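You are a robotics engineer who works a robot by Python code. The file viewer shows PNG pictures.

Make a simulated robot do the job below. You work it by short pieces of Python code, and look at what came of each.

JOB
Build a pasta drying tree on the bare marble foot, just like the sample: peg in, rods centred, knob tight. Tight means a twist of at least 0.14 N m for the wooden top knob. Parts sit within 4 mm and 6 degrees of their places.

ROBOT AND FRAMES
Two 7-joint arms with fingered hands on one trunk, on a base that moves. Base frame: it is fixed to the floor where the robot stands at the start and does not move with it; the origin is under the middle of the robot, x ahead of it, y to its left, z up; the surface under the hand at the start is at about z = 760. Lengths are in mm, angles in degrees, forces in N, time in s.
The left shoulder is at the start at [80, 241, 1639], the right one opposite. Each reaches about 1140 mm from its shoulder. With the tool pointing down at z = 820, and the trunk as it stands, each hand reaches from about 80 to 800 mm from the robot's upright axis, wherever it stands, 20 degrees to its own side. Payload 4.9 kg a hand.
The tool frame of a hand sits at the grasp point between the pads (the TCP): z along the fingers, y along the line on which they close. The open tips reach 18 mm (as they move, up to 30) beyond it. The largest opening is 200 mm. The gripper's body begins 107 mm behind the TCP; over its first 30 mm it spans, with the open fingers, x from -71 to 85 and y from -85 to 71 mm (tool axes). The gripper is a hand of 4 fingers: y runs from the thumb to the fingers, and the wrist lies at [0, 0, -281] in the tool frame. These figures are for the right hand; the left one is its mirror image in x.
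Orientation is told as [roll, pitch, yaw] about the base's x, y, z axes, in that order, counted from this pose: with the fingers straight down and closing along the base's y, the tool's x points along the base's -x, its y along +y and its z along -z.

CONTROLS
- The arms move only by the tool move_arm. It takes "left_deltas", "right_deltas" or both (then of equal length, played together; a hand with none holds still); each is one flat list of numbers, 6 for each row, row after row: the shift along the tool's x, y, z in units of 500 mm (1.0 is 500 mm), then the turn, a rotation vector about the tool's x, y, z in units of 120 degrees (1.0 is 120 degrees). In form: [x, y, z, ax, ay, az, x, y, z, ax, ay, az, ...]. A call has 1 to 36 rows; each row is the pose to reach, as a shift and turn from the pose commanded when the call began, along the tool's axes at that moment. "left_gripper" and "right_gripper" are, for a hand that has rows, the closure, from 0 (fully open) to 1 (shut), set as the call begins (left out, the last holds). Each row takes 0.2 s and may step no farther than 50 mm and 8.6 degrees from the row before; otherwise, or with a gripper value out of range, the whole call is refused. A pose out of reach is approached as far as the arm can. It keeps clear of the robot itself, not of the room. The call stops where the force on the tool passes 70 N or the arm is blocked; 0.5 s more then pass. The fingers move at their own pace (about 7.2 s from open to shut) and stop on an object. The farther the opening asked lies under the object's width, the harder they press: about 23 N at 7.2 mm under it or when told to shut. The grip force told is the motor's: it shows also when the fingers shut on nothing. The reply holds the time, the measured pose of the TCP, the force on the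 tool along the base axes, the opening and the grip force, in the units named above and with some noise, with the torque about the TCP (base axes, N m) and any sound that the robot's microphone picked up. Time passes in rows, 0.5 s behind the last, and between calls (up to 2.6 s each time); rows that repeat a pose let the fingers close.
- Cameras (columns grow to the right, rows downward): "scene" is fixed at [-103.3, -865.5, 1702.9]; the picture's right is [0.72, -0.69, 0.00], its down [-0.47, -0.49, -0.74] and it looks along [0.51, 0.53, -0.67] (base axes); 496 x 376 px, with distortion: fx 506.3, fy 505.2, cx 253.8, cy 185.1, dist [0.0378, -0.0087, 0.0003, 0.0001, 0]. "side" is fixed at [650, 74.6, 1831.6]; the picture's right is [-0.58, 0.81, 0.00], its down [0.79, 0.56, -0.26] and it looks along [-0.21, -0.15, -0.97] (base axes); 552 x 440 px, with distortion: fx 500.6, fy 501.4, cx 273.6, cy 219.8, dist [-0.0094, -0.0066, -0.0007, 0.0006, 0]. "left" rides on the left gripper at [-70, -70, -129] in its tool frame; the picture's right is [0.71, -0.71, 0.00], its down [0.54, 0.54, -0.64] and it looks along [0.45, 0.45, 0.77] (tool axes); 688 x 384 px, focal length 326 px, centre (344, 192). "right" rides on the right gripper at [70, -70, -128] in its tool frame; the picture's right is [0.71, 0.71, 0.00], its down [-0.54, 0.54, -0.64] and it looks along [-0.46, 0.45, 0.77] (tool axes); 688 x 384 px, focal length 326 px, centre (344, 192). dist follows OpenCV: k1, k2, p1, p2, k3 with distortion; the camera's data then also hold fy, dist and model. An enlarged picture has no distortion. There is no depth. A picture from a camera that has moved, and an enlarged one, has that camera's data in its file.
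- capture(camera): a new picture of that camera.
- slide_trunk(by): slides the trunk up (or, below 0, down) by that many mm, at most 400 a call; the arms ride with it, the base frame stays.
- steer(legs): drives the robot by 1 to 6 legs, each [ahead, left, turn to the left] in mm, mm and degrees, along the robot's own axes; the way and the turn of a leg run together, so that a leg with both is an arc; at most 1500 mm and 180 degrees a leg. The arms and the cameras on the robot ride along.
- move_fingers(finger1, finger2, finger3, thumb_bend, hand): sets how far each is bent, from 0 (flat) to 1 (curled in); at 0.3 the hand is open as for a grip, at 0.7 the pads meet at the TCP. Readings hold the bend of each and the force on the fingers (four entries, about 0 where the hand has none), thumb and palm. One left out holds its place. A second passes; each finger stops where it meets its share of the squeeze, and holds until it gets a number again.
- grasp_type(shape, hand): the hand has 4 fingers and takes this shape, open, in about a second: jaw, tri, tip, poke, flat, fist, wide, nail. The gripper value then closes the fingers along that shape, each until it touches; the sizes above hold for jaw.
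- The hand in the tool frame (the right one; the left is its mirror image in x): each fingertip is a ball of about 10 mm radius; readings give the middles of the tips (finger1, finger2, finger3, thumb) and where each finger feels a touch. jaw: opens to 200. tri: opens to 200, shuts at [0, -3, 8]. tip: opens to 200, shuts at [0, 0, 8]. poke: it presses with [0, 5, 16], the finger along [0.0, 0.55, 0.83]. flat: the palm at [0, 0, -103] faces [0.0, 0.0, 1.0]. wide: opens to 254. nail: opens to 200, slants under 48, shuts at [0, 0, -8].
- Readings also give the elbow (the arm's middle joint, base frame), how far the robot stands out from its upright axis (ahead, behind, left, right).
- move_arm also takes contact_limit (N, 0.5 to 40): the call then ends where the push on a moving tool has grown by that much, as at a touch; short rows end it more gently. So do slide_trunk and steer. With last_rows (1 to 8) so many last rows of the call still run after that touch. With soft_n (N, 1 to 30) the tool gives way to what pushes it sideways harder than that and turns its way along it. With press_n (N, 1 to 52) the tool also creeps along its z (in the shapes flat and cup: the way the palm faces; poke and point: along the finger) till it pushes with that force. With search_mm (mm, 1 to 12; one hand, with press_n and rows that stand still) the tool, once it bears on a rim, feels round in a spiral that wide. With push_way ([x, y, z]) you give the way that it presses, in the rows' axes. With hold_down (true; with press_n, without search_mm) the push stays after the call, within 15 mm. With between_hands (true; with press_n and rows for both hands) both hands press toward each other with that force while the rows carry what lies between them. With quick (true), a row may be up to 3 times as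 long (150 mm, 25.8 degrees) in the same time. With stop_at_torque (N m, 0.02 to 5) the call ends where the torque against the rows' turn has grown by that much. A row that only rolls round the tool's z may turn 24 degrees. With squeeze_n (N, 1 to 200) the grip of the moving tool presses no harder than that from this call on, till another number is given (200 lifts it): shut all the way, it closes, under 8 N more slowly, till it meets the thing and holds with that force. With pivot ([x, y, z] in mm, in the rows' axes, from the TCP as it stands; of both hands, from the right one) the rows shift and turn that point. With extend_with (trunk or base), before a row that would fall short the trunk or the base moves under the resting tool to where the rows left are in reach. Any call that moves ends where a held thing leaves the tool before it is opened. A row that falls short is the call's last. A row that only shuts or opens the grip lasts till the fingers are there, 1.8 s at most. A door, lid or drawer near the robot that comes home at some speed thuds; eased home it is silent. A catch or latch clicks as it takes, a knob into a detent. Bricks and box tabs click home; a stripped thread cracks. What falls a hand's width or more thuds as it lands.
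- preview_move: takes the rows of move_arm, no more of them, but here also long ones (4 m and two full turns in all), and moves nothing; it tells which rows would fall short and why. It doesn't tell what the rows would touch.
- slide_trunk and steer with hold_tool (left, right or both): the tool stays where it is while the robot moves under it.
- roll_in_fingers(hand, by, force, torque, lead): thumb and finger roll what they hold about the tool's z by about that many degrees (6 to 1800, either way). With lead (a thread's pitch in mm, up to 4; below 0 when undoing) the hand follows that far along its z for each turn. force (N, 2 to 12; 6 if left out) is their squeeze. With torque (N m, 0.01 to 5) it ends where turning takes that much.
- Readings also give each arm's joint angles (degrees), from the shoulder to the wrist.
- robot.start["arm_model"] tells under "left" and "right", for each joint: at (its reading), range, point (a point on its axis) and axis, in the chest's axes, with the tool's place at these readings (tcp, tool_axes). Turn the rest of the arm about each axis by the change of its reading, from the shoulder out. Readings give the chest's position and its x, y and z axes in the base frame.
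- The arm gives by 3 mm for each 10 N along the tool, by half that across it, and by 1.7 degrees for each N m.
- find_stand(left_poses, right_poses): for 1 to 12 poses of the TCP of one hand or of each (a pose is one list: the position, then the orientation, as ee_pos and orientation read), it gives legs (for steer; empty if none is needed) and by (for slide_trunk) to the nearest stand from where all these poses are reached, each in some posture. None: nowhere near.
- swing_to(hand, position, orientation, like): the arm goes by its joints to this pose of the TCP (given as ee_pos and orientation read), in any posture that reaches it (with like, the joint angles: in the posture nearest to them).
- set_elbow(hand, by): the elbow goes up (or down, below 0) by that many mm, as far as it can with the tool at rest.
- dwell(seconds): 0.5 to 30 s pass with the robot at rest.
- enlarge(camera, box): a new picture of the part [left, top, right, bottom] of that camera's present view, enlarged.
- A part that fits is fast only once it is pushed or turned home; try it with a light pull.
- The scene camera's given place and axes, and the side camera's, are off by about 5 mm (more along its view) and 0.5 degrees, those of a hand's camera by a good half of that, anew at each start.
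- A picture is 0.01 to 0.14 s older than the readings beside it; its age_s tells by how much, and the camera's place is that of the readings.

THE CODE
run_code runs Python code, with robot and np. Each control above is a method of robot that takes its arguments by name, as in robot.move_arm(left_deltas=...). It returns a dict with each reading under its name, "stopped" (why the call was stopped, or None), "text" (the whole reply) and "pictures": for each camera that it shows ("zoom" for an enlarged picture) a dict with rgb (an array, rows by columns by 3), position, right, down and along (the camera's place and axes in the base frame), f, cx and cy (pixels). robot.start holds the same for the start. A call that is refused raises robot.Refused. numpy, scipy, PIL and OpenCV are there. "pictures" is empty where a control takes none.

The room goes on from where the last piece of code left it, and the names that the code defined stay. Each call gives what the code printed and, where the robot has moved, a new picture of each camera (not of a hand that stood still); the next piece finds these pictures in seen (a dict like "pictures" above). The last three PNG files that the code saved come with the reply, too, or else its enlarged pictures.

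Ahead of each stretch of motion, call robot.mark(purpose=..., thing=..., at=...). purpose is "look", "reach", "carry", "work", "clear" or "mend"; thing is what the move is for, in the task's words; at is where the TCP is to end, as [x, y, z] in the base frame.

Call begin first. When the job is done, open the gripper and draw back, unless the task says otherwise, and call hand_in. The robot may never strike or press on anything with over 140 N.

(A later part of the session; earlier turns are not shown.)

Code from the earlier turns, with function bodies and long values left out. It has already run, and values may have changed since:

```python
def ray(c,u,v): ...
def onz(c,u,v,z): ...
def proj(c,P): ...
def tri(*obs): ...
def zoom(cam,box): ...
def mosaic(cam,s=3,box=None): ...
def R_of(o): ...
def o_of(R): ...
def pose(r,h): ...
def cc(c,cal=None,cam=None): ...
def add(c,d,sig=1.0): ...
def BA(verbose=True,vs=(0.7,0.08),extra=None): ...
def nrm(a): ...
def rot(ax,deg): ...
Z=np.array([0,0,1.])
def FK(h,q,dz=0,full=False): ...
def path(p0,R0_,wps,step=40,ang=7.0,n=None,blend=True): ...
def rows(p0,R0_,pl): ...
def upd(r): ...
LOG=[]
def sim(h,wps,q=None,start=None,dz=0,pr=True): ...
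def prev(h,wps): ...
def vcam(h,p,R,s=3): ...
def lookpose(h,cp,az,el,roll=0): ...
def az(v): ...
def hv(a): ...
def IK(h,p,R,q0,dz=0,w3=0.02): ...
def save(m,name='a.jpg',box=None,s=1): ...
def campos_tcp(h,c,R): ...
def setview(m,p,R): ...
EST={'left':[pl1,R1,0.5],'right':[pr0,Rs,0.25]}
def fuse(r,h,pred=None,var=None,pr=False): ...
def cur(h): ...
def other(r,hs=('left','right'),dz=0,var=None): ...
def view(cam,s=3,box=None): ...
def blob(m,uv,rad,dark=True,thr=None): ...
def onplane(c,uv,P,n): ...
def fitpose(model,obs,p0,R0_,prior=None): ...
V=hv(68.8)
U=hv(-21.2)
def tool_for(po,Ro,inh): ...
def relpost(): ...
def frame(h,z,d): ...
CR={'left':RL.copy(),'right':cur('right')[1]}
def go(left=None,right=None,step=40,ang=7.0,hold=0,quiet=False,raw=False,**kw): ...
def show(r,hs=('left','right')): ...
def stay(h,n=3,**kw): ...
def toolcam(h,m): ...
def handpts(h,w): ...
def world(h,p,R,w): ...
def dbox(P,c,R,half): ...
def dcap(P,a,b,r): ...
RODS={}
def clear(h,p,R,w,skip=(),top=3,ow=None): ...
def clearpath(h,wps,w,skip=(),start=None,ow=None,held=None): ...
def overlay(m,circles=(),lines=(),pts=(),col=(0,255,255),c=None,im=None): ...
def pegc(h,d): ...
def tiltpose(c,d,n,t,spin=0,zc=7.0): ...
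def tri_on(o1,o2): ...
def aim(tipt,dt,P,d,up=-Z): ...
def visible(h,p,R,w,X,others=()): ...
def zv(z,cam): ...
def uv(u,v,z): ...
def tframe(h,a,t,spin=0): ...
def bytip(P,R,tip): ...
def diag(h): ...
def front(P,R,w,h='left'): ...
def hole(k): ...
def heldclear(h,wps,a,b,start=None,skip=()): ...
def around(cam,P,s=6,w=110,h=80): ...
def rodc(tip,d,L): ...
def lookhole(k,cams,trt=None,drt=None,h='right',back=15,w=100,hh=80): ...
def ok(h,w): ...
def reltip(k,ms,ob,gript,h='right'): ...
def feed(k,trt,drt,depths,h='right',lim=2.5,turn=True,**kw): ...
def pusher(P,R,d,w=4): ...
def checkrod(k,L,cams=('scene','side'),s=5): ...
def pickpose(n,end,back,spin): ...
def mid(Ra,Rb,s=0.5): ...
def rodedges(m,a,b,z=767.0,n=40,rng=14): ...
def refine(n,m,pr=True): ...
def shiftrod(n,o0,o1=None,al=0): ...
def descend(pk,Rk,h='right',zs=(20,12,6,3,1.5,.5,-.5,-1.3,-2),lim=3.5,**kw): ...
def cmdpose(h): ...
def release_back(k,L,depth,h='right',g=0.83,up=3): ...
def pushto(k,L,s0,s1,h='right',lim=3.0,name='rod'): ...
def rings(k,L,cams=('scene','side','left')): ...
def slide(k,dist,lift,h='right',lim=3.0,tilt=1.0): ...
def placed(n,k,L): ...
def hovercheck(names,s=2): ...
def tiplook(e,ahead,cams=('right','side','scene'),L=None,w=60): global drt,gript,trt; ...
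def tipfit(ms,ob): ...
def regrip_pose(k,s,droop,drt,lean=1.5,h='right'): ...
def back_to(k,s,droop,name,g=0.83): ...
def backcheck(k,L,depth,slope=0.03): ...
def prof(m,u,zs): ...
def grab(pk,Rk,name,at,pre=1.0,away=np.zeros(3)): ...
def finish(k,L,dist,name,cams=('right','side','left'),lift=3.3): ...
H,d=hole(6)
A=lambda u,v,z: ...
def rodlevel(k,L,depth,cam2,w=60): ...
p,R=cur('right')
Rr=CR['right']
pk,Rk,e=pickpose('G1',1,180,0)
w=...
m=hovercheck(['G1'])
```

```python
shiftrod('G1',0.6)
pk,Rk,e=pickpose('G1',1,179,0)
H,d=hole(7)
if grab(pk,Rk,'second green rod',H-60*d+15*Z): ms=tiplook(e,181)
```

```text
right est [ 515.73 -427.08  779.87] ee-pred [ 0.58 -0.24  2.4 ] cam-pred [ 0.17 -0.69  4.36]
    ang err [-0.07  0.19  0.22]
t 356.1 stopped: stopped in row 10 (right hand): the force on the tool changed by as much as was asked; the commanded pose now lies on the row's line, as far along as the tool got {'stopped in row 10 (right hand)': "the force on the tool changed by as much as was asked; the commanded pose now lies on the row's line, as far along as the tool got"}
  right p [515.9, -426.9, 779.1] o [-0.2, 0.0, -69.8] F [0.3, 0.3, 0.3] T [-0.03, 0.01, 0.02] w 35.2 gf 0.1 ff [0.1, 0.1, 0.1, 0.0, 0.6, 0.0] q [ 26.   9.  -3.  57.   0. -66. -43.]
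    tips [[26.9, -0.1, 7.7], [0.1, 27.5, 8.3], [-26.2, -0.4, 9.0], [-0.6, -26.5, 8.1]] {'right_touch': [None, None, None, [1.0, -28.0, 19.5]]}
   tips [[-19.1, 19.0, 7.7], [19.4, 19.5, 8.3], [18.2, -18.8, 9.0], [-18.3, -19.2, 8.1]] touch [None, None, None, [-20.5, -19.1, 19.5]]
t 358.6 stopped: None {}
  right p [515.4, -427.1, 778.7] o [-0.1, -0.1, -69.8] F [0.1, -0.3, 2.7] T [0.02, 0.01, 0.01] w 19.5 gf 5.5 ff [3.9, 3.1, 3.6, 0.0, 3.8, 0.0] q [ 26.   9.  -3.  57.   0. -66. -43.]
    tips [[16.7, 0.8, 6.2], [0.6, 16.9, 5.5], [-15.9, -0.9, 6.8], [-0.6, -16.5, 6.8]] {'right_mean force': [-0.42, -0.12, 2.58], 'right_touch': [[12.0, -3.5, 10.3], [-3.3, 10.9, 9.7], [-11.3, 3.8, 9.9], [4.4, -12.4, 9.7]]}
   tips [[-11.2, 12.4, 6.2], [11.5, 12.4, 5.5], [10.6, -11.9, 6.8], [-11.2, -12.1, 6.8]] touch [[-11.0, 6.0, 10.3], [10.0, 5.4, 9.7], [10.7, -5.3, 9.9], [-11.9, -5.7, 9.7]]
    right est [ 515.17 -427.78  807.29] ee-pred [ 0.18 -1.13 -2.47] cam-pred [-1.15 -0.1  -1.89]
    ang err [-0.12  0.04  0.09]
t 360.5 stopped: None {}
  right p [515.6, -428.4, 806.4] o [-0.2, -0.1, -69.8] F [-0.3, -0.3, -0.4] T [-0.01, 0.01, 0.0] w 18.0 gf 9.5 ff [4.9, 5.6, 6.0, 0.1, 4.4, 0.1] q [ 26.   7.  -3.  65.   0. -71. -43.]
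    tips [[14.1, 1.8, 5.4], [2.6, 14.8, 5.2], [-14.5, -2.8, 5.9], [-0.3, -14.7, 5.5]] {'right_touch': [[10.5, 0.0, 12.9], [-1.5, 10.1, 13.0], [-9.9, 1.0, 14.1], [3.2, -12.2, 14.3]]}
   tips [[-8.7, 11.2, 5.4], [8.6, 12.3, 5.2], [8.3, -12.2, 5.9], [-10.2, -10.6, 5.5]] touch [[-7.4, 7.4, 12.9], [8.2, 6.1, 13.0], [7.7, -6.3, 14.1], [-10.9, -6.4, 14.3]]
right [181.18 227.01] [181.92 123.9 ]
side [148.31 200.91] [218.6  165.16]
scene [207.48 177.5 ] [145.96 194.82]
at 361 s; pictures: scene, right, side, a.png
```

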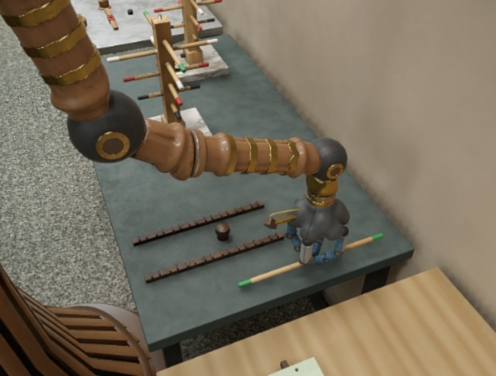

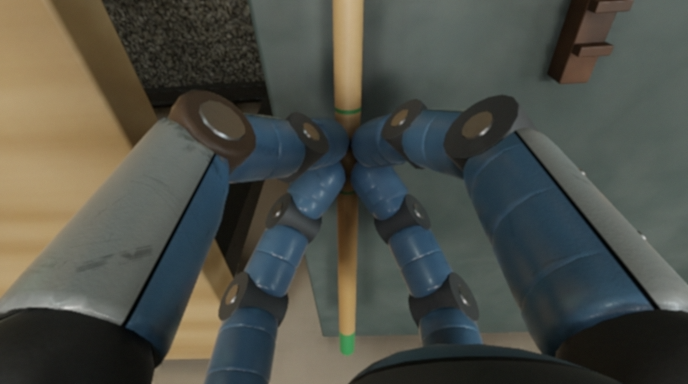

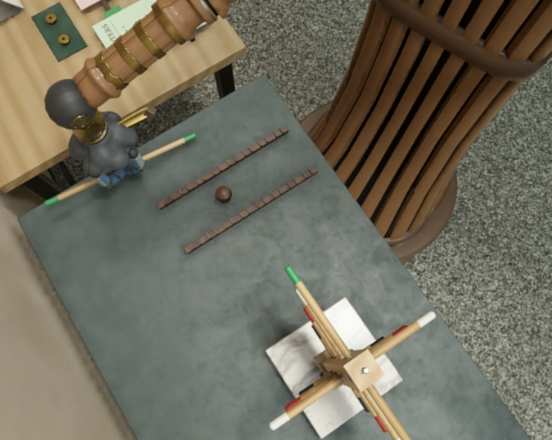

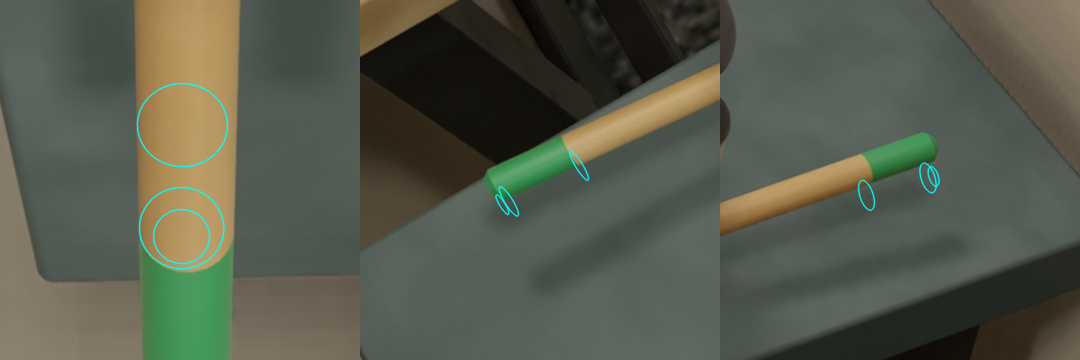

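```python
gript=np.array([0,0,15.])
trt,drt=tipfit(ms,{'right':{30:(187,228)},'side':{2.5:(136,183),30:(212,149)},'scene':{2.5:(208,147),30:(144,168)}})
RODS.pop('G1',None)
H,d=hole(7); p,R=cur('right'); Rk=CR['right']
P,R7=aim(trt,drt,H-11*d,d,up=rot(d,14)@-Z); print(P@U,P@V,P,p@U,p@V)
w=[(A(590,-150,900),mid(Rk,R7,0.2)),(A(400,120,1150),mid(Rk,R7,0.9)),(A(262,310,1165),R7),(P-14*d-15*V+3*Z,R7),(P,R7)]
clearpath('right',w,16); heldclear('right',w,trt,trt-360*drt); sim('right',w+[(P+125*d,R7)]); ok('right',w)
for dep in (105,110,115,120,125): print(dep,clear('right',H+dep*d-R7@trt,R7,35))
```

```text
T [ 676.21 -502.1   810.3 ] len 178.29417339388448 dir [ 0.9  -0.42  0.1 ] res mm [ 0.1 -0.2 -0.1 -0.1 -0.8 -0.1 -0.6 -0.2 -0.1  0.3]
278.20382790257884 384.81759838501034 [ 398.54  258.17 1135.09] 635.0000760693782 -212.5290293854272
  clear right [(32.8, 'table', 'dist'), (69.0, 'W1', 'dist'), (75.5, 'rail0', 'mid'), (90.8, 'hand', 'palm'), (101.0, 'G2', 'mid')]
  held [('post', 4.4), ('table', 9.8), ('G2', 32.6), ('W1', 52.0), ('body', 52.6)]
  sim right [ 496. -353.  900.] q [ 23.  -2.  -5.  87.   3. -87. -39.] err 0.0 elbow [ 107. -246. 1253.]
  sim right [ 416.  -33. 1150.] q [  -2.   -7.  -19.  127.   12. -115.    2.] err 0.8 elbow [  62. -226. 1252.]
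  sim right [ 356.  194. 1165.] q [ -22.    6.  -32.  116.   13. -108.   35.] err 0.0 elbow [ 146. -188. 1259.]
  sim right [ 380.  249. 1138.] q [ -26.   12.  -32.  105.   16. -102.   39.] err 0.0 elbow [ 186. -163. 1271.]
  sim right [ 399.  258. 1135.] q [ -26.   14.  -31.  102.   17. -101.   38.] err 0.0 elbow [ 201. -155. 1277.]
  sim right [ 515.  213. 1135.] q [ -22.   20.  -24.   94.   19. -100.   26.] err 0.0 elbow [ 246. -153. 1293.]
105 [(28.0, 'post', 'mid'), (40.3, 'stud', 'mid'), (50.2, 'W1', 'dist')]
110 [(23.9, 'post', 'mid'), (36.5, 'stud', 'mid'), (50.2, 'W1', 'dist')]
115 [(19.5, 'post', 'mid'), (32.7, 'stud', 'mid'), (50.2, 'W1', 'dist')]
120 [(15.1, 'post', 'mid'), (28.8, 'stud', 'mid'), (47.3, 'G2', 'dist')]
125 [(10.8, 'post', 'mid'), (25.2, 'stud', 'mid'), (43.8, 'G2', 'dist')]
at 361 s; pictures: scene, side
```

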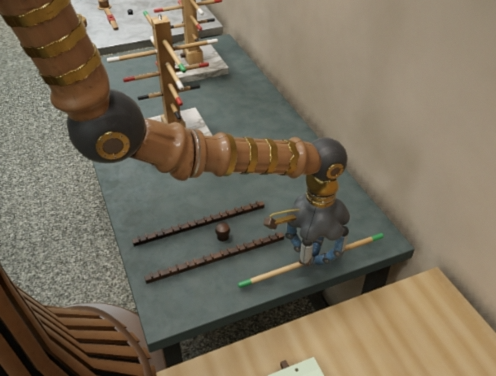

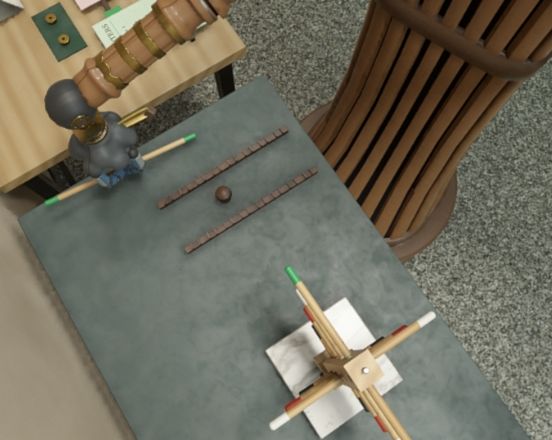

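```python
P,R7=aim(trt,drt,H-11*d,d,up=rot(d,16)@-Z)
w=[(A(590,-150,900),mid(Rk,R7,0.25)),(A(420,100,1120),R7),(A(340,205,1155),R7),(A(262,310,1158),R7),(P-14*d-15*V+3*Z,R7),(P,R7)]
clearpath('right',w,16); heldclear('right',w,trt,trt-360*drt); sim('right',w); ok('right',w)
print(len(path(EST['right'][0],CR['right'],w,30,6)))
r=go(right=w,step=30,ang=6); diag('right')
ms=lookhole(7,('right','left','scene'),trt,drt,w=70,hh=70)
save(np.hstack([ms['right']['rgb'][130:370,110:330],ms['left']['rgb'][100:340,90:310]]),'b.png',s=3)
```

```text
clear right [(32.9, 'table', 'dist'), (68.7, 'W1', 'dist'), (75.6, 'rail0', 'mid'), (88.7, 'G2', 'mid'), (95.6, 'hand', 'palm')]
  held [('post', 4.4), ('table', 9.8), ('G2', 32.6), ('W1', 52.0), ('body', 55.4)]
  sim right [ 496. -353.  900.] q [ 23.  -2.  -5.  87.   4. -87. -40.] err 0.0 elbow [ 107. -247. 1253.]
  sim right [ 428.  -59. 1120.] q [   7.  -10.  -20.  124.   14. -110.   -6.] err 0.0 elbow [  43. -220. 1253.]
  sim right [ 391.   68. 1155.] q [  -4.   -5.  -30.  125.   12. -110.   14.] err 0.0 elbow [  73. -219. 1252.]
  sim right [ 356.  194. 1158.] q [ -16.    4.  -37.  116.   13. -105.   34.] err 0.0 elbow [ 136. -196. 1257.]
  sim right [ 380.  249. 1138.] q [ -21.   11.  -37.  106.   16. -100.   39.] err 0.0 elbow [ 183. -172. 1269.]
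  sim right [ 398.  258. 1135.] q [-22.  14. -36. 103.  17. -99.  38.] err 0.0 elbow [ 199. -165. 1274.]
31
    right est [ 397.48  258.96 1134.87] ee-pred [-0.95  1.3   0.15] cam-pred [-0.9   1.42 -0.45]
    ang err [ 0.   -0.19 -0.22]
t 367.7 stopped: None {}
  right p [397.4, 259.0, 1135.1] o [7.5, 15.4, -64.6] F [0.1, -0.7, 0.0] T [0.02, 0.02, 0.04] w 18.0 gf 8.7 ff [5.1, 5.5, 6.0, 0.0, 4.5, 0.0] q [-12.  16. -49. 104.  20. -98.  42.]
    tips [[14.1, 1.8, 5.4], [2.6, 14.8, 5.2], [-14.5, -2.8, 5.9], [-0.3, -14.7, 5.5]] {'right_touch': [[11.1, -0.2, 13.2], [-0.7, 10.1, 13.1], [-10.0, 0.6, 14.4], [3.0, -11.7, 14.1]]}
   tips [[-8.7, 11.2, 5.4], [8.6, 12.3, 5.2], [8.3, -12.2, 5.9], [-10.2, -10.6, 5.5]] touch [[-8.0, 7.7, 13.2], [7.6, 6.6, 13.1], [7.5, -6.6, 14.4], [-10.4, -6.2, 14.1]]
right hole [215.5 273.3] last circle [217.6 216.7] cap [217.7  94.4]
left hole [260.  226.5] last circle [212.9 214.6] cap [117.5 186.6]
scene hole [252.  173.6] last circle [217.9 178.3] cap [154.1 189.4]
at 368 s; pictures: scene, right, side, a.png, b.png
```

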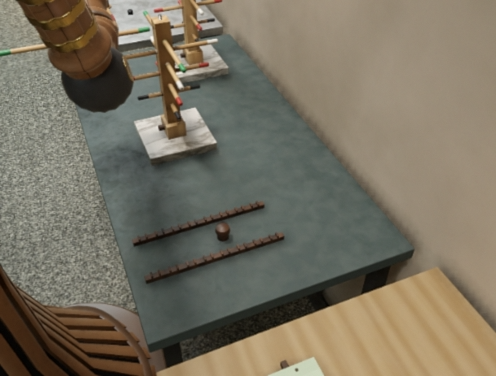

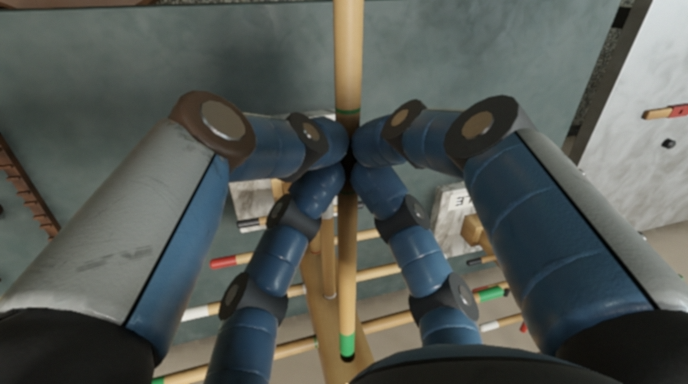

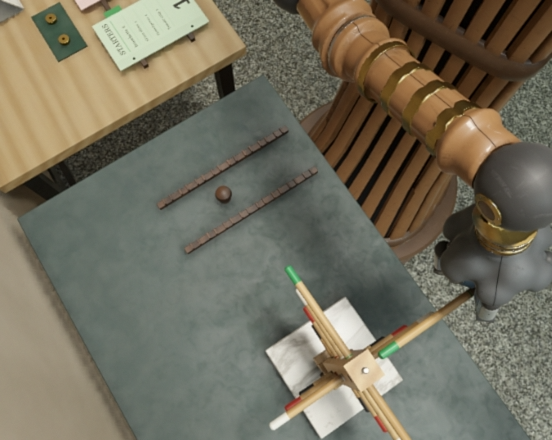

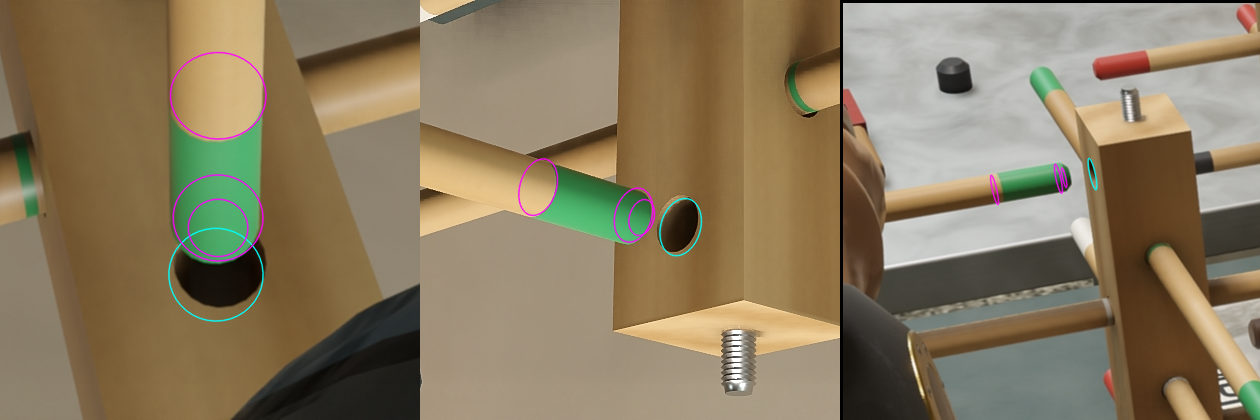

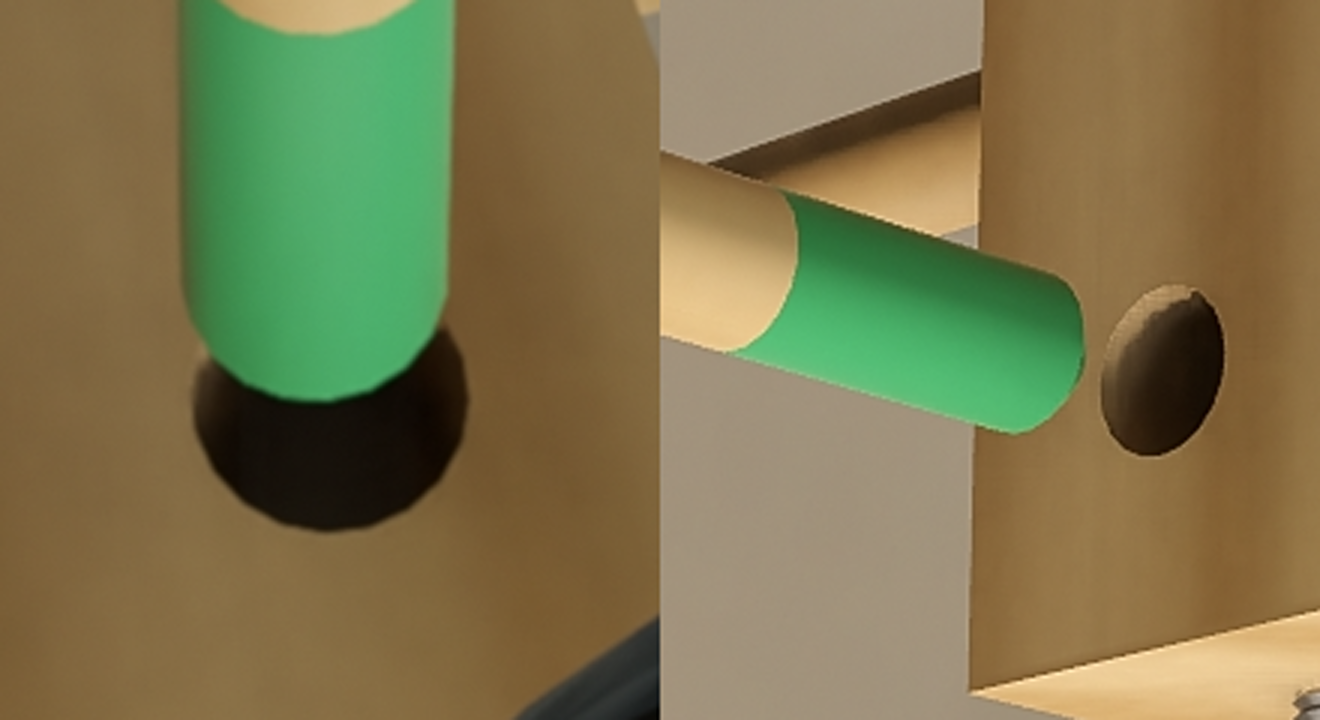

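```python
trt,drt=reltip(7,ms,{'right':((220.2,261.8),{2.5:(215.2,220.5),30:(215.8,98.5)}),'left':((257.7,223.3),{2.5:(211.5,216.5),30:(116.5,188.5)}),'scene':((253.5,172),{2.5:(222,177),30:(158,188)})},gript)
r=feed(7,trt,drt,[-8,-5,-2,0,2,5]+list(np.arange(10,121,5))+[123],turn=False)
```

```text
tip-hole (along,left,up) [-10.73  -1.17   1.33] dir [-0.66  0.45] len 179.8 res [-0.3 -0.4  0.1 -1.  -0.3  0.8  0.1  0.4  0.9 -1.   0.9 -0.9]
    right est [ 522.76  211.44 1133.72] ee-pred [ 0.02 -0.3   1.23] cam-pred [ 0.67 -0.58  0.73]
    ang err [ 0.   -0.14 -0.17]
t 374.2 stopped: None {}
  right p [522.6, 211.4, 1134.3] o [7.5, 15.4, -64.6] F [0.4, 0.9, -0.5] T [-0.02, 0.01, 0.0] w 17.8 gf 8.8 ff [5.7, 6.1, 6.0, 0.0, 5.1, 0.0] q [ -5.  22. -45.  95.  26. -96.  32.]
    tips [[14.1, 1.8, 5.4], [2.6, 14.8, 5.2], [-13.0, -3.1, 4.9], [-0.3, -14.7, 5.5]] {'right_touch': [[10.8, 0.1, 12.1], [0.4, 10.5, 11.8], [-9.9, 0.8, 13.8], [2.7, -12.5, 13.8]]}
   tips [[-8.7, 11.2, 5.4], [8.6, 12.3, 5.2], [7.0, -11.4, 4.9], [-10.2, -10.6, 5.5]] touch [[-7.6, 7.7, 12.1], [7.1, 7.7, 11.8], [7.6, -6.4, 13.8], [-10.7, -6.9, 13.8]]
tip now [123.26  -0.18   0.23] dir [-0.66  0.25]
at 374 s; pictures: scene, right, side
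```

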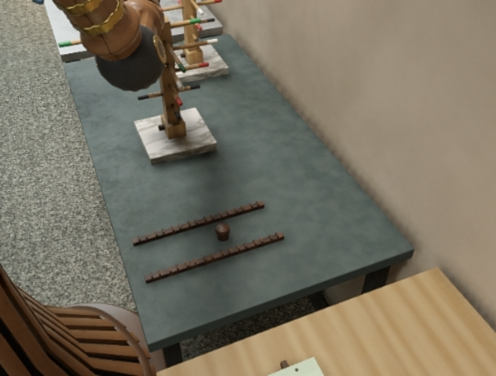

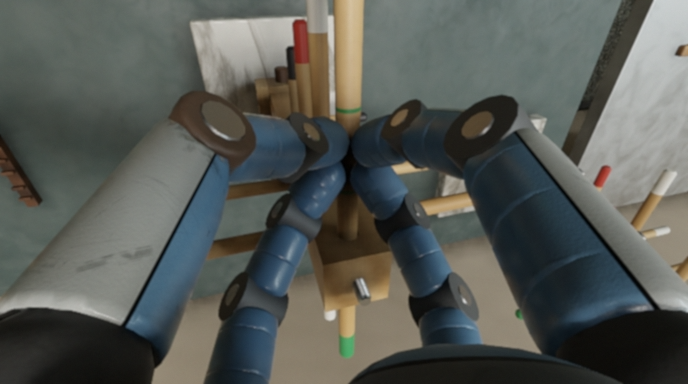

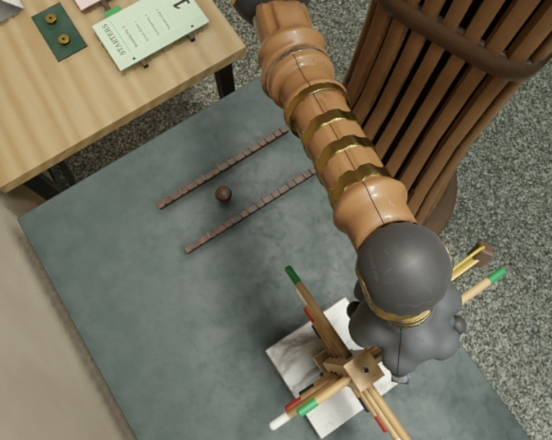

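```python
r=back_to(7,-136,3.7,'second green rod'); diag('right')
H,d=hole(7); cs=[(H+s*d+s*0.027*Z,d,6) for s in(0,-35,-79,-207,-234.5)]
mr=view('right',3,[300,0,400,384]); ml=around('left',H-45*d,5,130,80); msd=around('side',H+80*d,6,80,66)
save(overlay(mr,cs),'a.png'); save(np.hstack([overlay(ml,cs)[:396],overlay(msd,[(H+s*d+s*0.027*Z,d,6) for s in(40,93,120.5)])]),'b.png',s=1.3)
p,R=cur('right'); print(R.T@(H-136*d-3.7*Z-p)); print([proj(cc(mr),c[0]+6*-R[:,2]) for c in cs])
```

```text
t 375.2 stopped: None {}
  right p [522.7, 211.4, 1134.4] o [7.6, 15.4, -64.6] F [-0.8, 0.3, -0.1] T [-0.03, -0.02, -0.02] w 33.9 gf 0.1 ff [0.0, 0.0, 0.0, 0.1, 0.1, 0.1] q [ -5.  22. -45.  95.  26. -96.  32.]
    tips [[27.3, -0.2, 7.7], [-0.3, 26.8, 8.3], [-26.9, -0.3, 8.1], [-0.1, -26.7, 8.2]] {'right_mean force': [0.31, -0.15, -0.14]}
    right est [ 447.09  241.25 1123.67] ee-pred [-0.51 -0.09  0.34] cam-pred [0.11 1.02 0.68]
    ang err [ 0.05 -0.02  0.07]
t 376.9 stopped: None {}
  right p [446.7, 241.0, 1123.8] o [12.5, 10.3, -64.5] F [0.8, 0.3, 0.3] T [-0.02, -0.06, 0.01] w 33.4 gf 0.0 ff [0.0, 0.1, 0.0, 0.0, 0.0, 0.0] q [-10.  16. -50. 102.  14. -96.  39.]
    tips [[27.3, -0.2, 7.7], [-0.3, 26.8, 8.3], [-26.8, 0.2, 8.4], [-0.1, -26.7, 8.2]] {}
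   tips [[-19.4, 19.2, 7.7], [19.2, 18.7, 8.3], [19.1, -18.8, 8.4], [-18.8, -19.0, 8.2]] touch []
[-0.24 -0.01  7.18]
[array([137.44, 955.66]), array([138.31, 874.04]), array([139.7 , 743.83]), array([147.93, -28.08]), array([ 151.69, -380.48])]
at 377 s; pictures: scene, right, side, a.png, b.png
```

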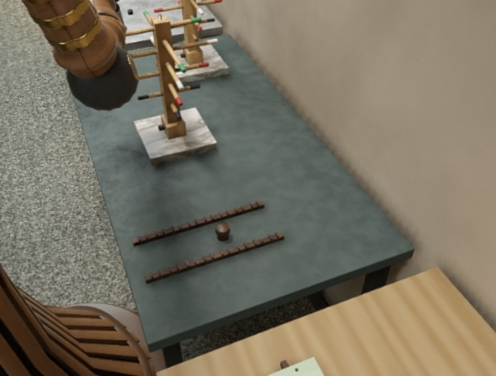

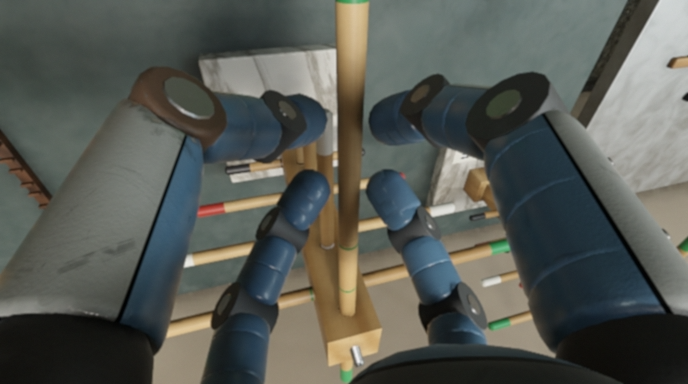

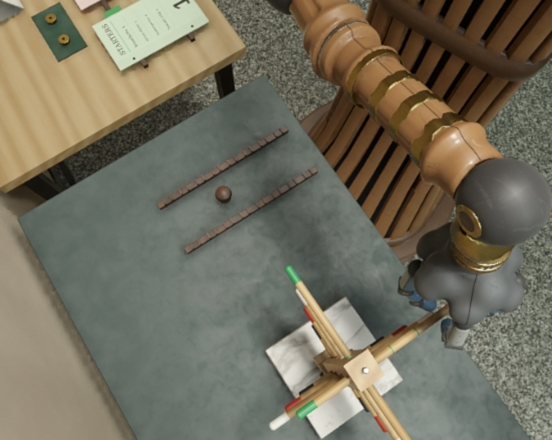

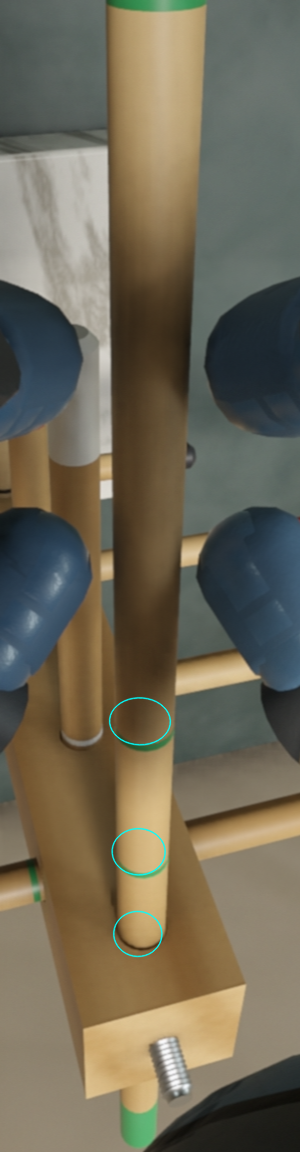

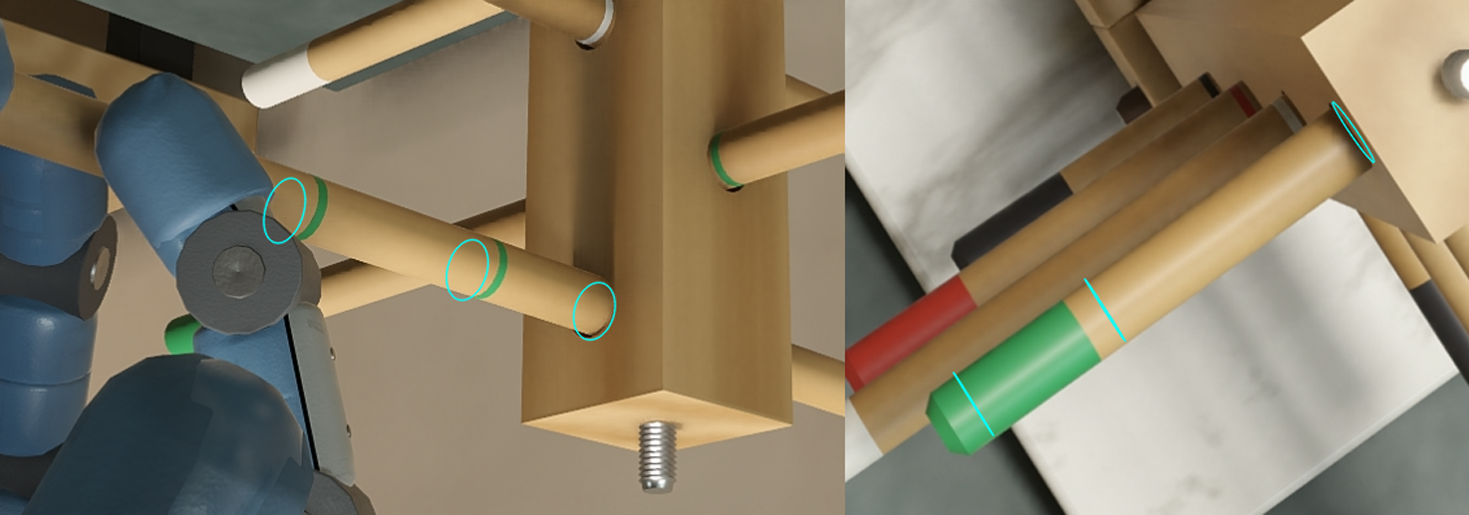

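```python
p,R=cur('right'); Rr=CR['right']; dist=72.3
robot.mark(purpose='work',thing='second green rod',at=(p+dist*d+2*Z).round().tolist())
r=go(right=[(p+2.4*R[:,2]+0.6*np.cross(Z,d),Rr)],raw=True,quiet=True)
r=stay('right',2,right_gripper=1.0,squeeze_n=5); diag('right')
t=LOG[-1].get('right_touch',[])
if len(t)==4 and all(x is not None and 2<x[2]<11.5 for x in t):
    p,R=cur('right'); Rr=CR['right']; R2=rot(np.cross(Z,d),1.2)@Rr
    pl=[(p+2.3*Z,mid(Rr,R2)),(p+4.5*Z+1*d,R2),(p+4.5*Z+3.5*d,R2)]+[(p+s*d+4.5*Z,R2) for s in list(np.linspace(7,dist-2,14))+[dist]]
    r=go(right=pl,raw=True,contact_limit=3); diag('right'); print('moved',(cur('right')[0]-p)@d)
    rings(7,360,('right','side','left'))
```

```text
t 379.7 stopped: None {}
  right p [447.1, 241.7, 1120.0] o [12.4, 10.3, -64.5] F [1.4, -0.8, -1.9] T [0.01, 0.01, -0.01] w 17.5 gf 5.5 ff [1.4, 1.8, 2.3, 0.0, 1.0, 0.1] q [-10.  16. -50. 101.  14. -95.  39.]
    tips [[12.6, -0.3, 5.1], [0.5, 12.9, 5.7], [-13.5, -0.1, 6.9], [0.5, -14.4, 6.5]] {'right_mean force': [0.35, 0.03, -0.03], 'right_touch': [[7.7, 1.1, 0.6], [-0.5, 9.6, 0.8], [-10.9, 4.8, -0.5], [5.3, -13.3, -2.8]]}
   tips [[-9.1, 8.7, 5.1], [8.8, 9.5, 5.7], [9.5, -9.6, 6.9], [-10.5, -9.8, 6.5]] touch [[-4.7, 6.2, 0.6], [7.1, 6.4, 0.8], [11.1, -4.3, -0.5], [-13.2, -5.7, -2.8]]
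at 380 s; pictures: scene, right, side
```

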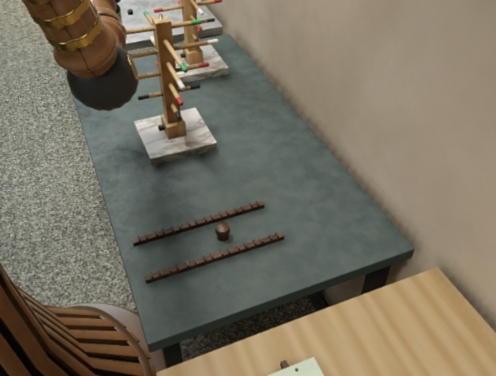

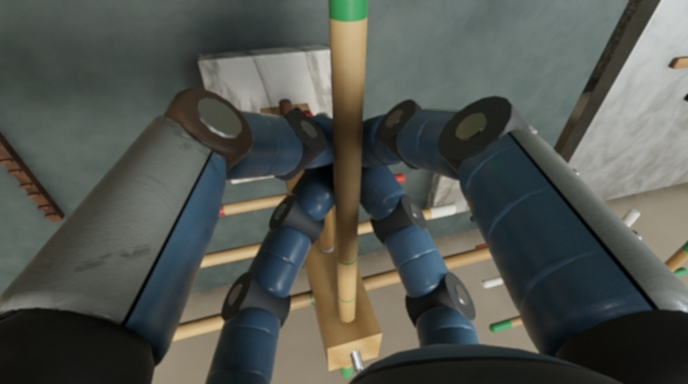

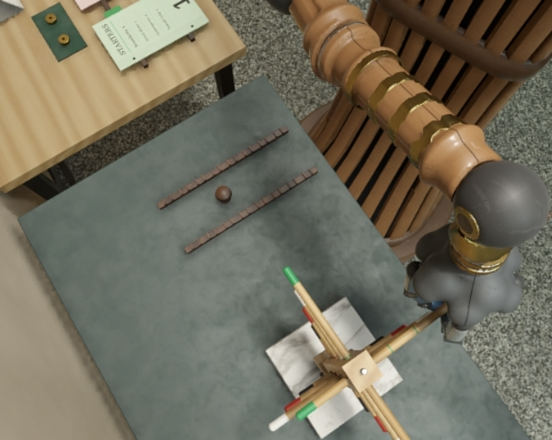

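```python
p,R=cur('right'); Rr=CR['right']; R2=rot(np.cross(Z,d),-1.2)@Rr
print(p, clear('right',p+dist*d-4.6*Z,R2,35))
pl=[(p-2.3*Z,mid(Rr,R2)),(p-4.6*Z,R2),(p-4.6*Z+3*d,R2)]+[(p+s*d-4.6*Z,R2) for s in list(np.linspace(7,dist-4,14))+[dist-2]]
r=go(right=pl,raw=True,contact_limit=4); diag('right'); print('moved',(cur('right')[0]-p)@d)
rings(7,360,('right','side','left'))
```

```text
[ 447.48  241.89 1120.9 ] [(19.4, 'post', 'mid'), (32.2, 'W1', 'dist'), (35.6, 'stud', 'mid')]
    right est [ 455.02  239.19 1117.37] ee-pred [-58.12  23.03   1.25] cam-pred [-58.48  22.52   1.44]
    ang err [0.04 0.14 0.02]
t 380.9 stopped: stopped in row 5 (right hand): the held thing left the tool; the commanded pose is now the measured one {'stopped in row 5 (right hand)': 'the held thing left the tool; the commanded pose is now the measured one'}
  right p [454.9, 239.5, 1117.3] o [13.2, 9.5, -64.4] F [0.2, 0.4, -0.9] T [-0.02, -0.01, 0.01] w 17.5 gf 5.0 ff [0.0, 0.1, 1.2, 0.0, 0.0, 0.0] q [ -9.  16. -50. 101.  13. -94.  38.]
    tips [[12.0, 0.8, 4.9], [0.1, 13.3, 5.3], [-11.7, -0.4, 5.4], [0.3, -14.4, 6.0]] {'right_touch': [None, None, [-8.6, 3.3, 1.4], None]}
   tips [[-7.9, 9.1, 4.9], [9.3, 9.5, 5.3], [8.0, -8.6, 5.4], [-10.4, -10.0, 6.0]] touch [None, None, [8.4, -3.7, 1.4], None]
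moved 8.01278486711497
at 382 s; pictures: scene, right, side, b.png
```

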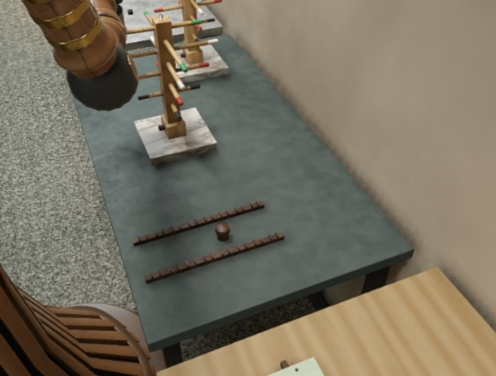

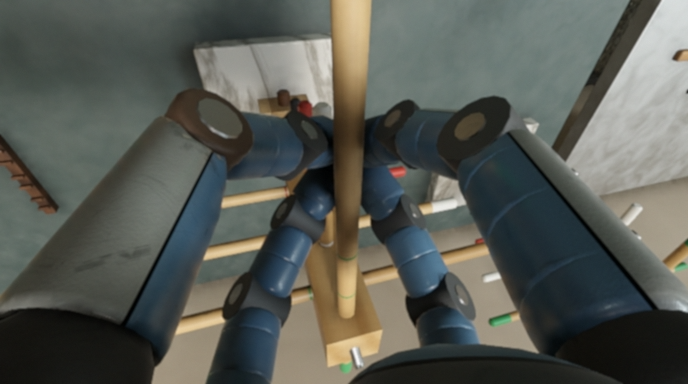

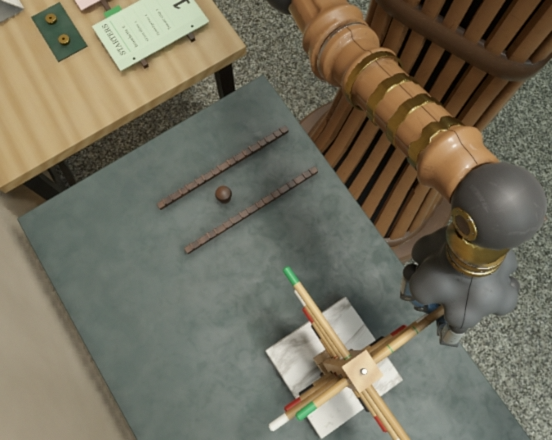

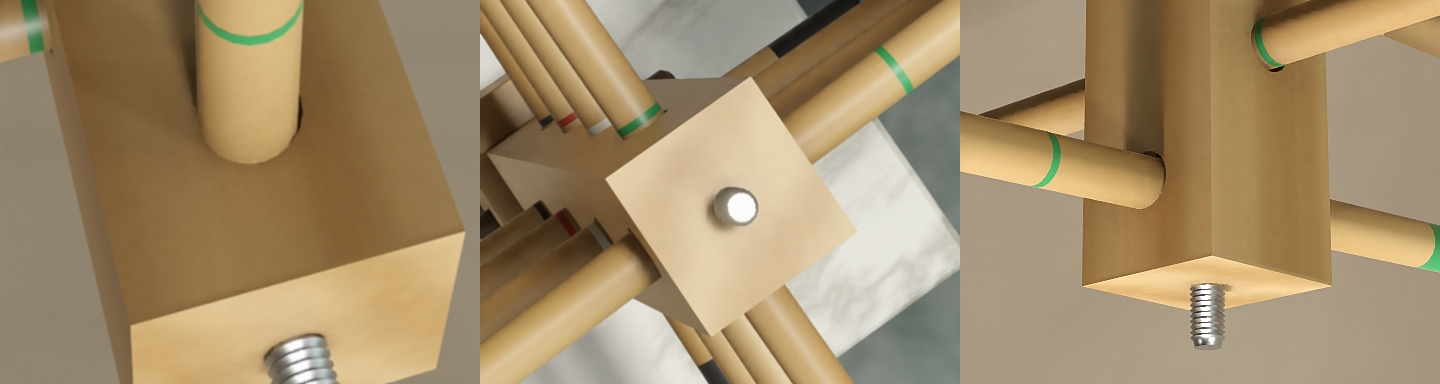

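```python
p,R=cur('right'); Rr=rot(np.cross(Z,d),1.2)@CR['right']
Pg=np.array([447.3,241.5,1123.5])+8*d
robot.mark(purpose='mend',thing='second green rod',at=Pg.round().tolist())
r=go(right=[(p,CR['right']),(Pg,Rr)],raw=True,right_gripper=0.84,squeeze_n=200); diag('right'); print(cmdpose('right'))
cs=[(H+s*d+s*0.027*Z,d,6) for s in(0,-30.5,-74.5,-202.5)]
mr=view('right',3,[300,0,400,384]); ml=around('left',H-45*d,5,130,80); msd=around('side',H+80*d,6,80,66)
save(overlay(mr,cs),'a.png'); save(np.hstack([overlay(ml,cs)[:396],overlay(msd,[(H+s*d+s*0.027*Z,d,6) for s in(40,97.5,125)])]),'b.png',s=1.3)
p,R=cur('right'); print(R.T@(H-128*d-3.5*Z-p)); print([proj(cc(mr),c[0]+6*-R[:,2]) for c in cs])
```

```text
right est [ 455.22  239.03 1123.26] ee-pred [ 0.94  0.79 -0.27] cam-pred [ 0.77  0.84 -0.62]
    ang err [-0.13 -0.05  0.14]
t 383.8 stopped: None {}
  right p [455.7, 239.4, 1123.2] o [12.4, 10.2, -64.4] F [0.3, -0.2, 0.1] T [-0.02, 0.02, 0.01] w 33.0 gf 0.0 ff [0.0, 0.0, 0.1, 0.0, 0.0, 0.0] q [ -9.  17. -50. 101.  14. -96.  38.]
    tips [[26.4, 0.0, 8.0], [-0.3, 25.6, 8.5], [-25.7, -0.1, 7.9], [-1.2, -25.6, 8.3]] {}
   tips [[-18.7, 18.7, 8.0], [18.3, 17.9, 8.5], [18.1, -18.2, 7.9], [-17.3, -19.0, 8.3]] touch []
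[ 454.97  239.14 1123.4 ]
[-0.44 -0.73  6.37]
[array([133.81, 941.05]), array([134.54, 867.47]), array([135.85, 733.96]), array([143.77, -69.32])]
at 384 s; pictures: scene, right, side, a.png, b.png
```

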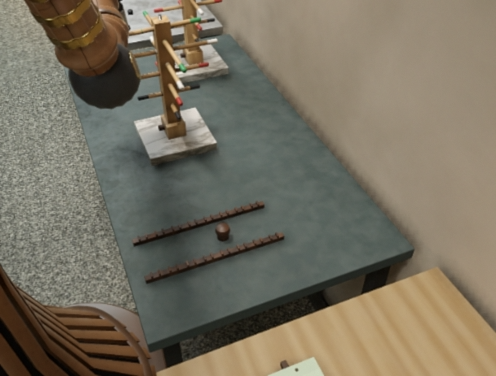

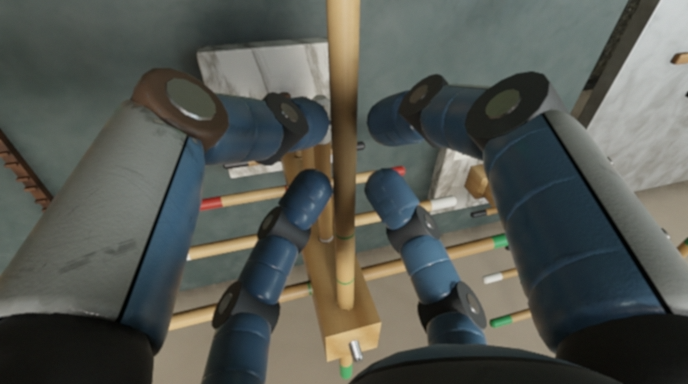

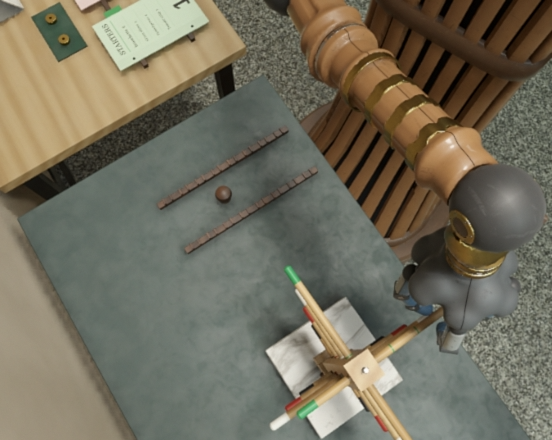

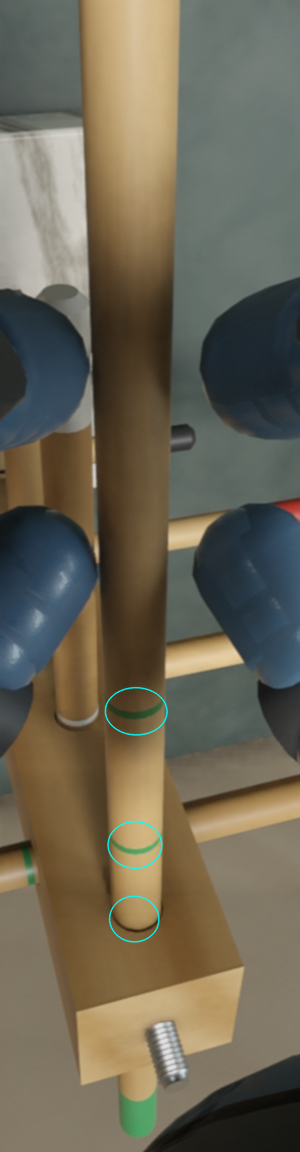

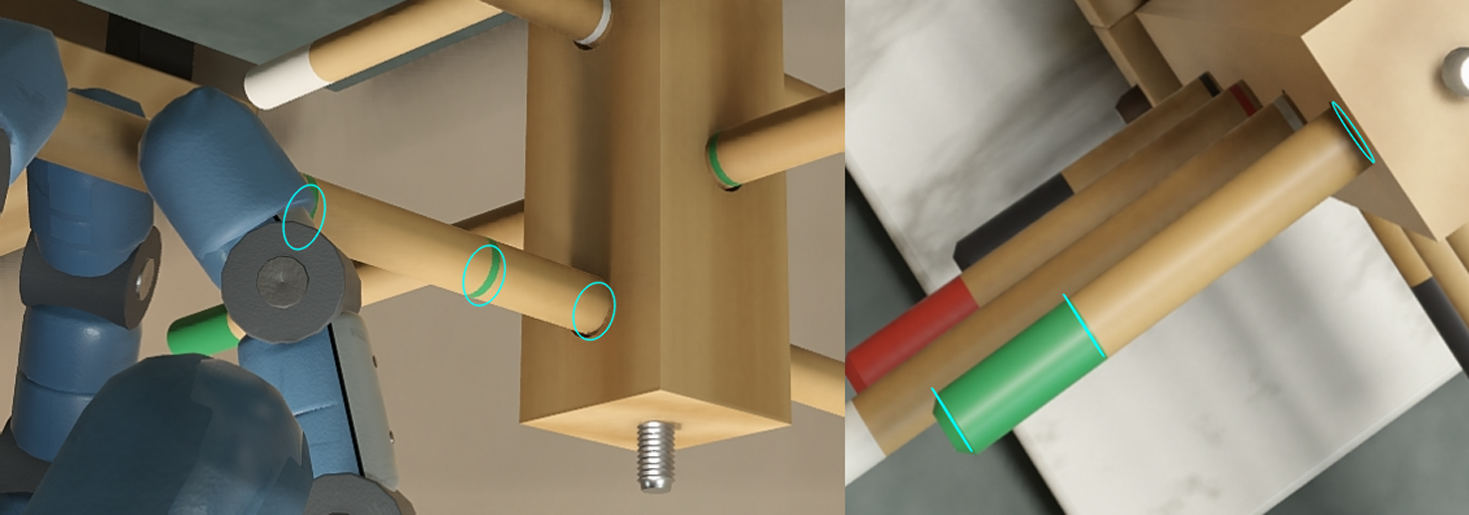

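```python
dist=72.8
robot.mark(purpose='work',thing='second green rod',at=(cur('right')[0]+dist*d+4*Z).round().tolist())
r=stay('right',2,right_gripper=1.0,squeeze_n=5); diag('right')
t=LOG[-1].get('right_touch',[])
if len(t)==4 and all(x is not None and 2<x[2]<11.5 for x in t):
    p,R=cur('right'); Rr=CR['right']; R2=rot(np.cross(Z,d),1.2)@Rr
    pl=[(p+2.3*Z,mid(Rr,R2)),(p+4.5*Z+1*d,R2),(p+4.5*Z+3.5*d,R2)]+[(p+s*d+4.5*Z,R2) for s in list(np.linspace(7,dist-2,14))+[dist]]
    r=go(right=pl,raw=True,contact_limit=3); diag('right'); print('moved',(cur('right')[0]-p)@d)
    rings(7,360,('right','side','left'))
```

```text
t 386.0 stopped: None {}
  right p [455.8, 239.7, 1123.0] o [12.4, 10.2, -64.4] F [-0.5, -0.5, 2.0] T [-0.02, 0.04, -0.01] w 19.6 gf 5.0 ff [4.8, 4.1, 5.5, 0.0, 3.4, 0.0] q [ -9.  17. -50. 101.  14. -95.  39.]
    tips [[18.6, 1.3, 6.8], [1.3, 16.7, 8.2], [-16.9, -1.6, 8.0], [-0.5, -17.8, 7.5]] {'right_mean force': [0.02, -0.15, 0.5], 'right_touch': [[13.0, -4.2, 9.4], [-2.2, 10.7, 9.1], [-11.4, 2.5, 10.3], [4.7, -13.0, 8.7]]}
   tips [[-12.2, 14.1, 6.8], [10.9, 12.7, 8.2], [10.8, -13.1, 8.0], [-12.2, -12.9, 7.5]] touch [[-12.2, 6.2, 9.4], [9.1, 6.0, 9.1], [9.8, -6.3, 10.3], [-12.5, -5.9, 8.7]]
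    right est [ 506.23  219.17 1128.09] ee-pred [-16.47   6.45   1.04] cam-pred [-18.09   5.94   0.27]
    ang err [ 0.12 -0.19 -0.18]
t 389.6 stopped: stopped in row 16 (right hand): the force on the tool changed by as much as was asked; the commanded pose now lies on the row's line, as far along as the tool got {'stopped in row 16 (right hand)': "the force on the tool changed by as much as was asked; the commanded pose now lies on the row's line, as far along as the tool got"}
  right p [506.8, 219.4, 1128.4] o [11.8, 11.2, -64.8] F [0.8, -0.2, 0.0] T [0.04, 0.03, 0.0] w 19.7 gf 5.7 ff [4.9, 5.6, 5.8, 0.0, 4.4, 0.0] q [ -7.  20. -47.  98.  18. -95.  34.]
    tips [[18.6, 1.3, 6.8], [1.2, 17.0, 7.9], [-16.9, -1.6, 8.0], [-0.5, -17.8, 7.5]] {'right_touch': [[11.9, -4.8, 9.5], [-4.5, 12.1, 8.8], [-12.5, 3.7, 9.8], [4.6, -12.4, 9.2]]}
   tips [[-12.2, 14.1, 6.8], [11.2, 12.9, 7.9], [10.8, -13.1, 8.0], [-12.2, -12.9, 7.5]] touch [[-11.8, 5.0, 9.5], [11.7, 5.4, 8.8], [11.5, -6.2, 9.8], [-12.0, -5.5, 9.2]]
moved 54.6423878454076
at 390 s; pictures: scene, right, side, b.png
```

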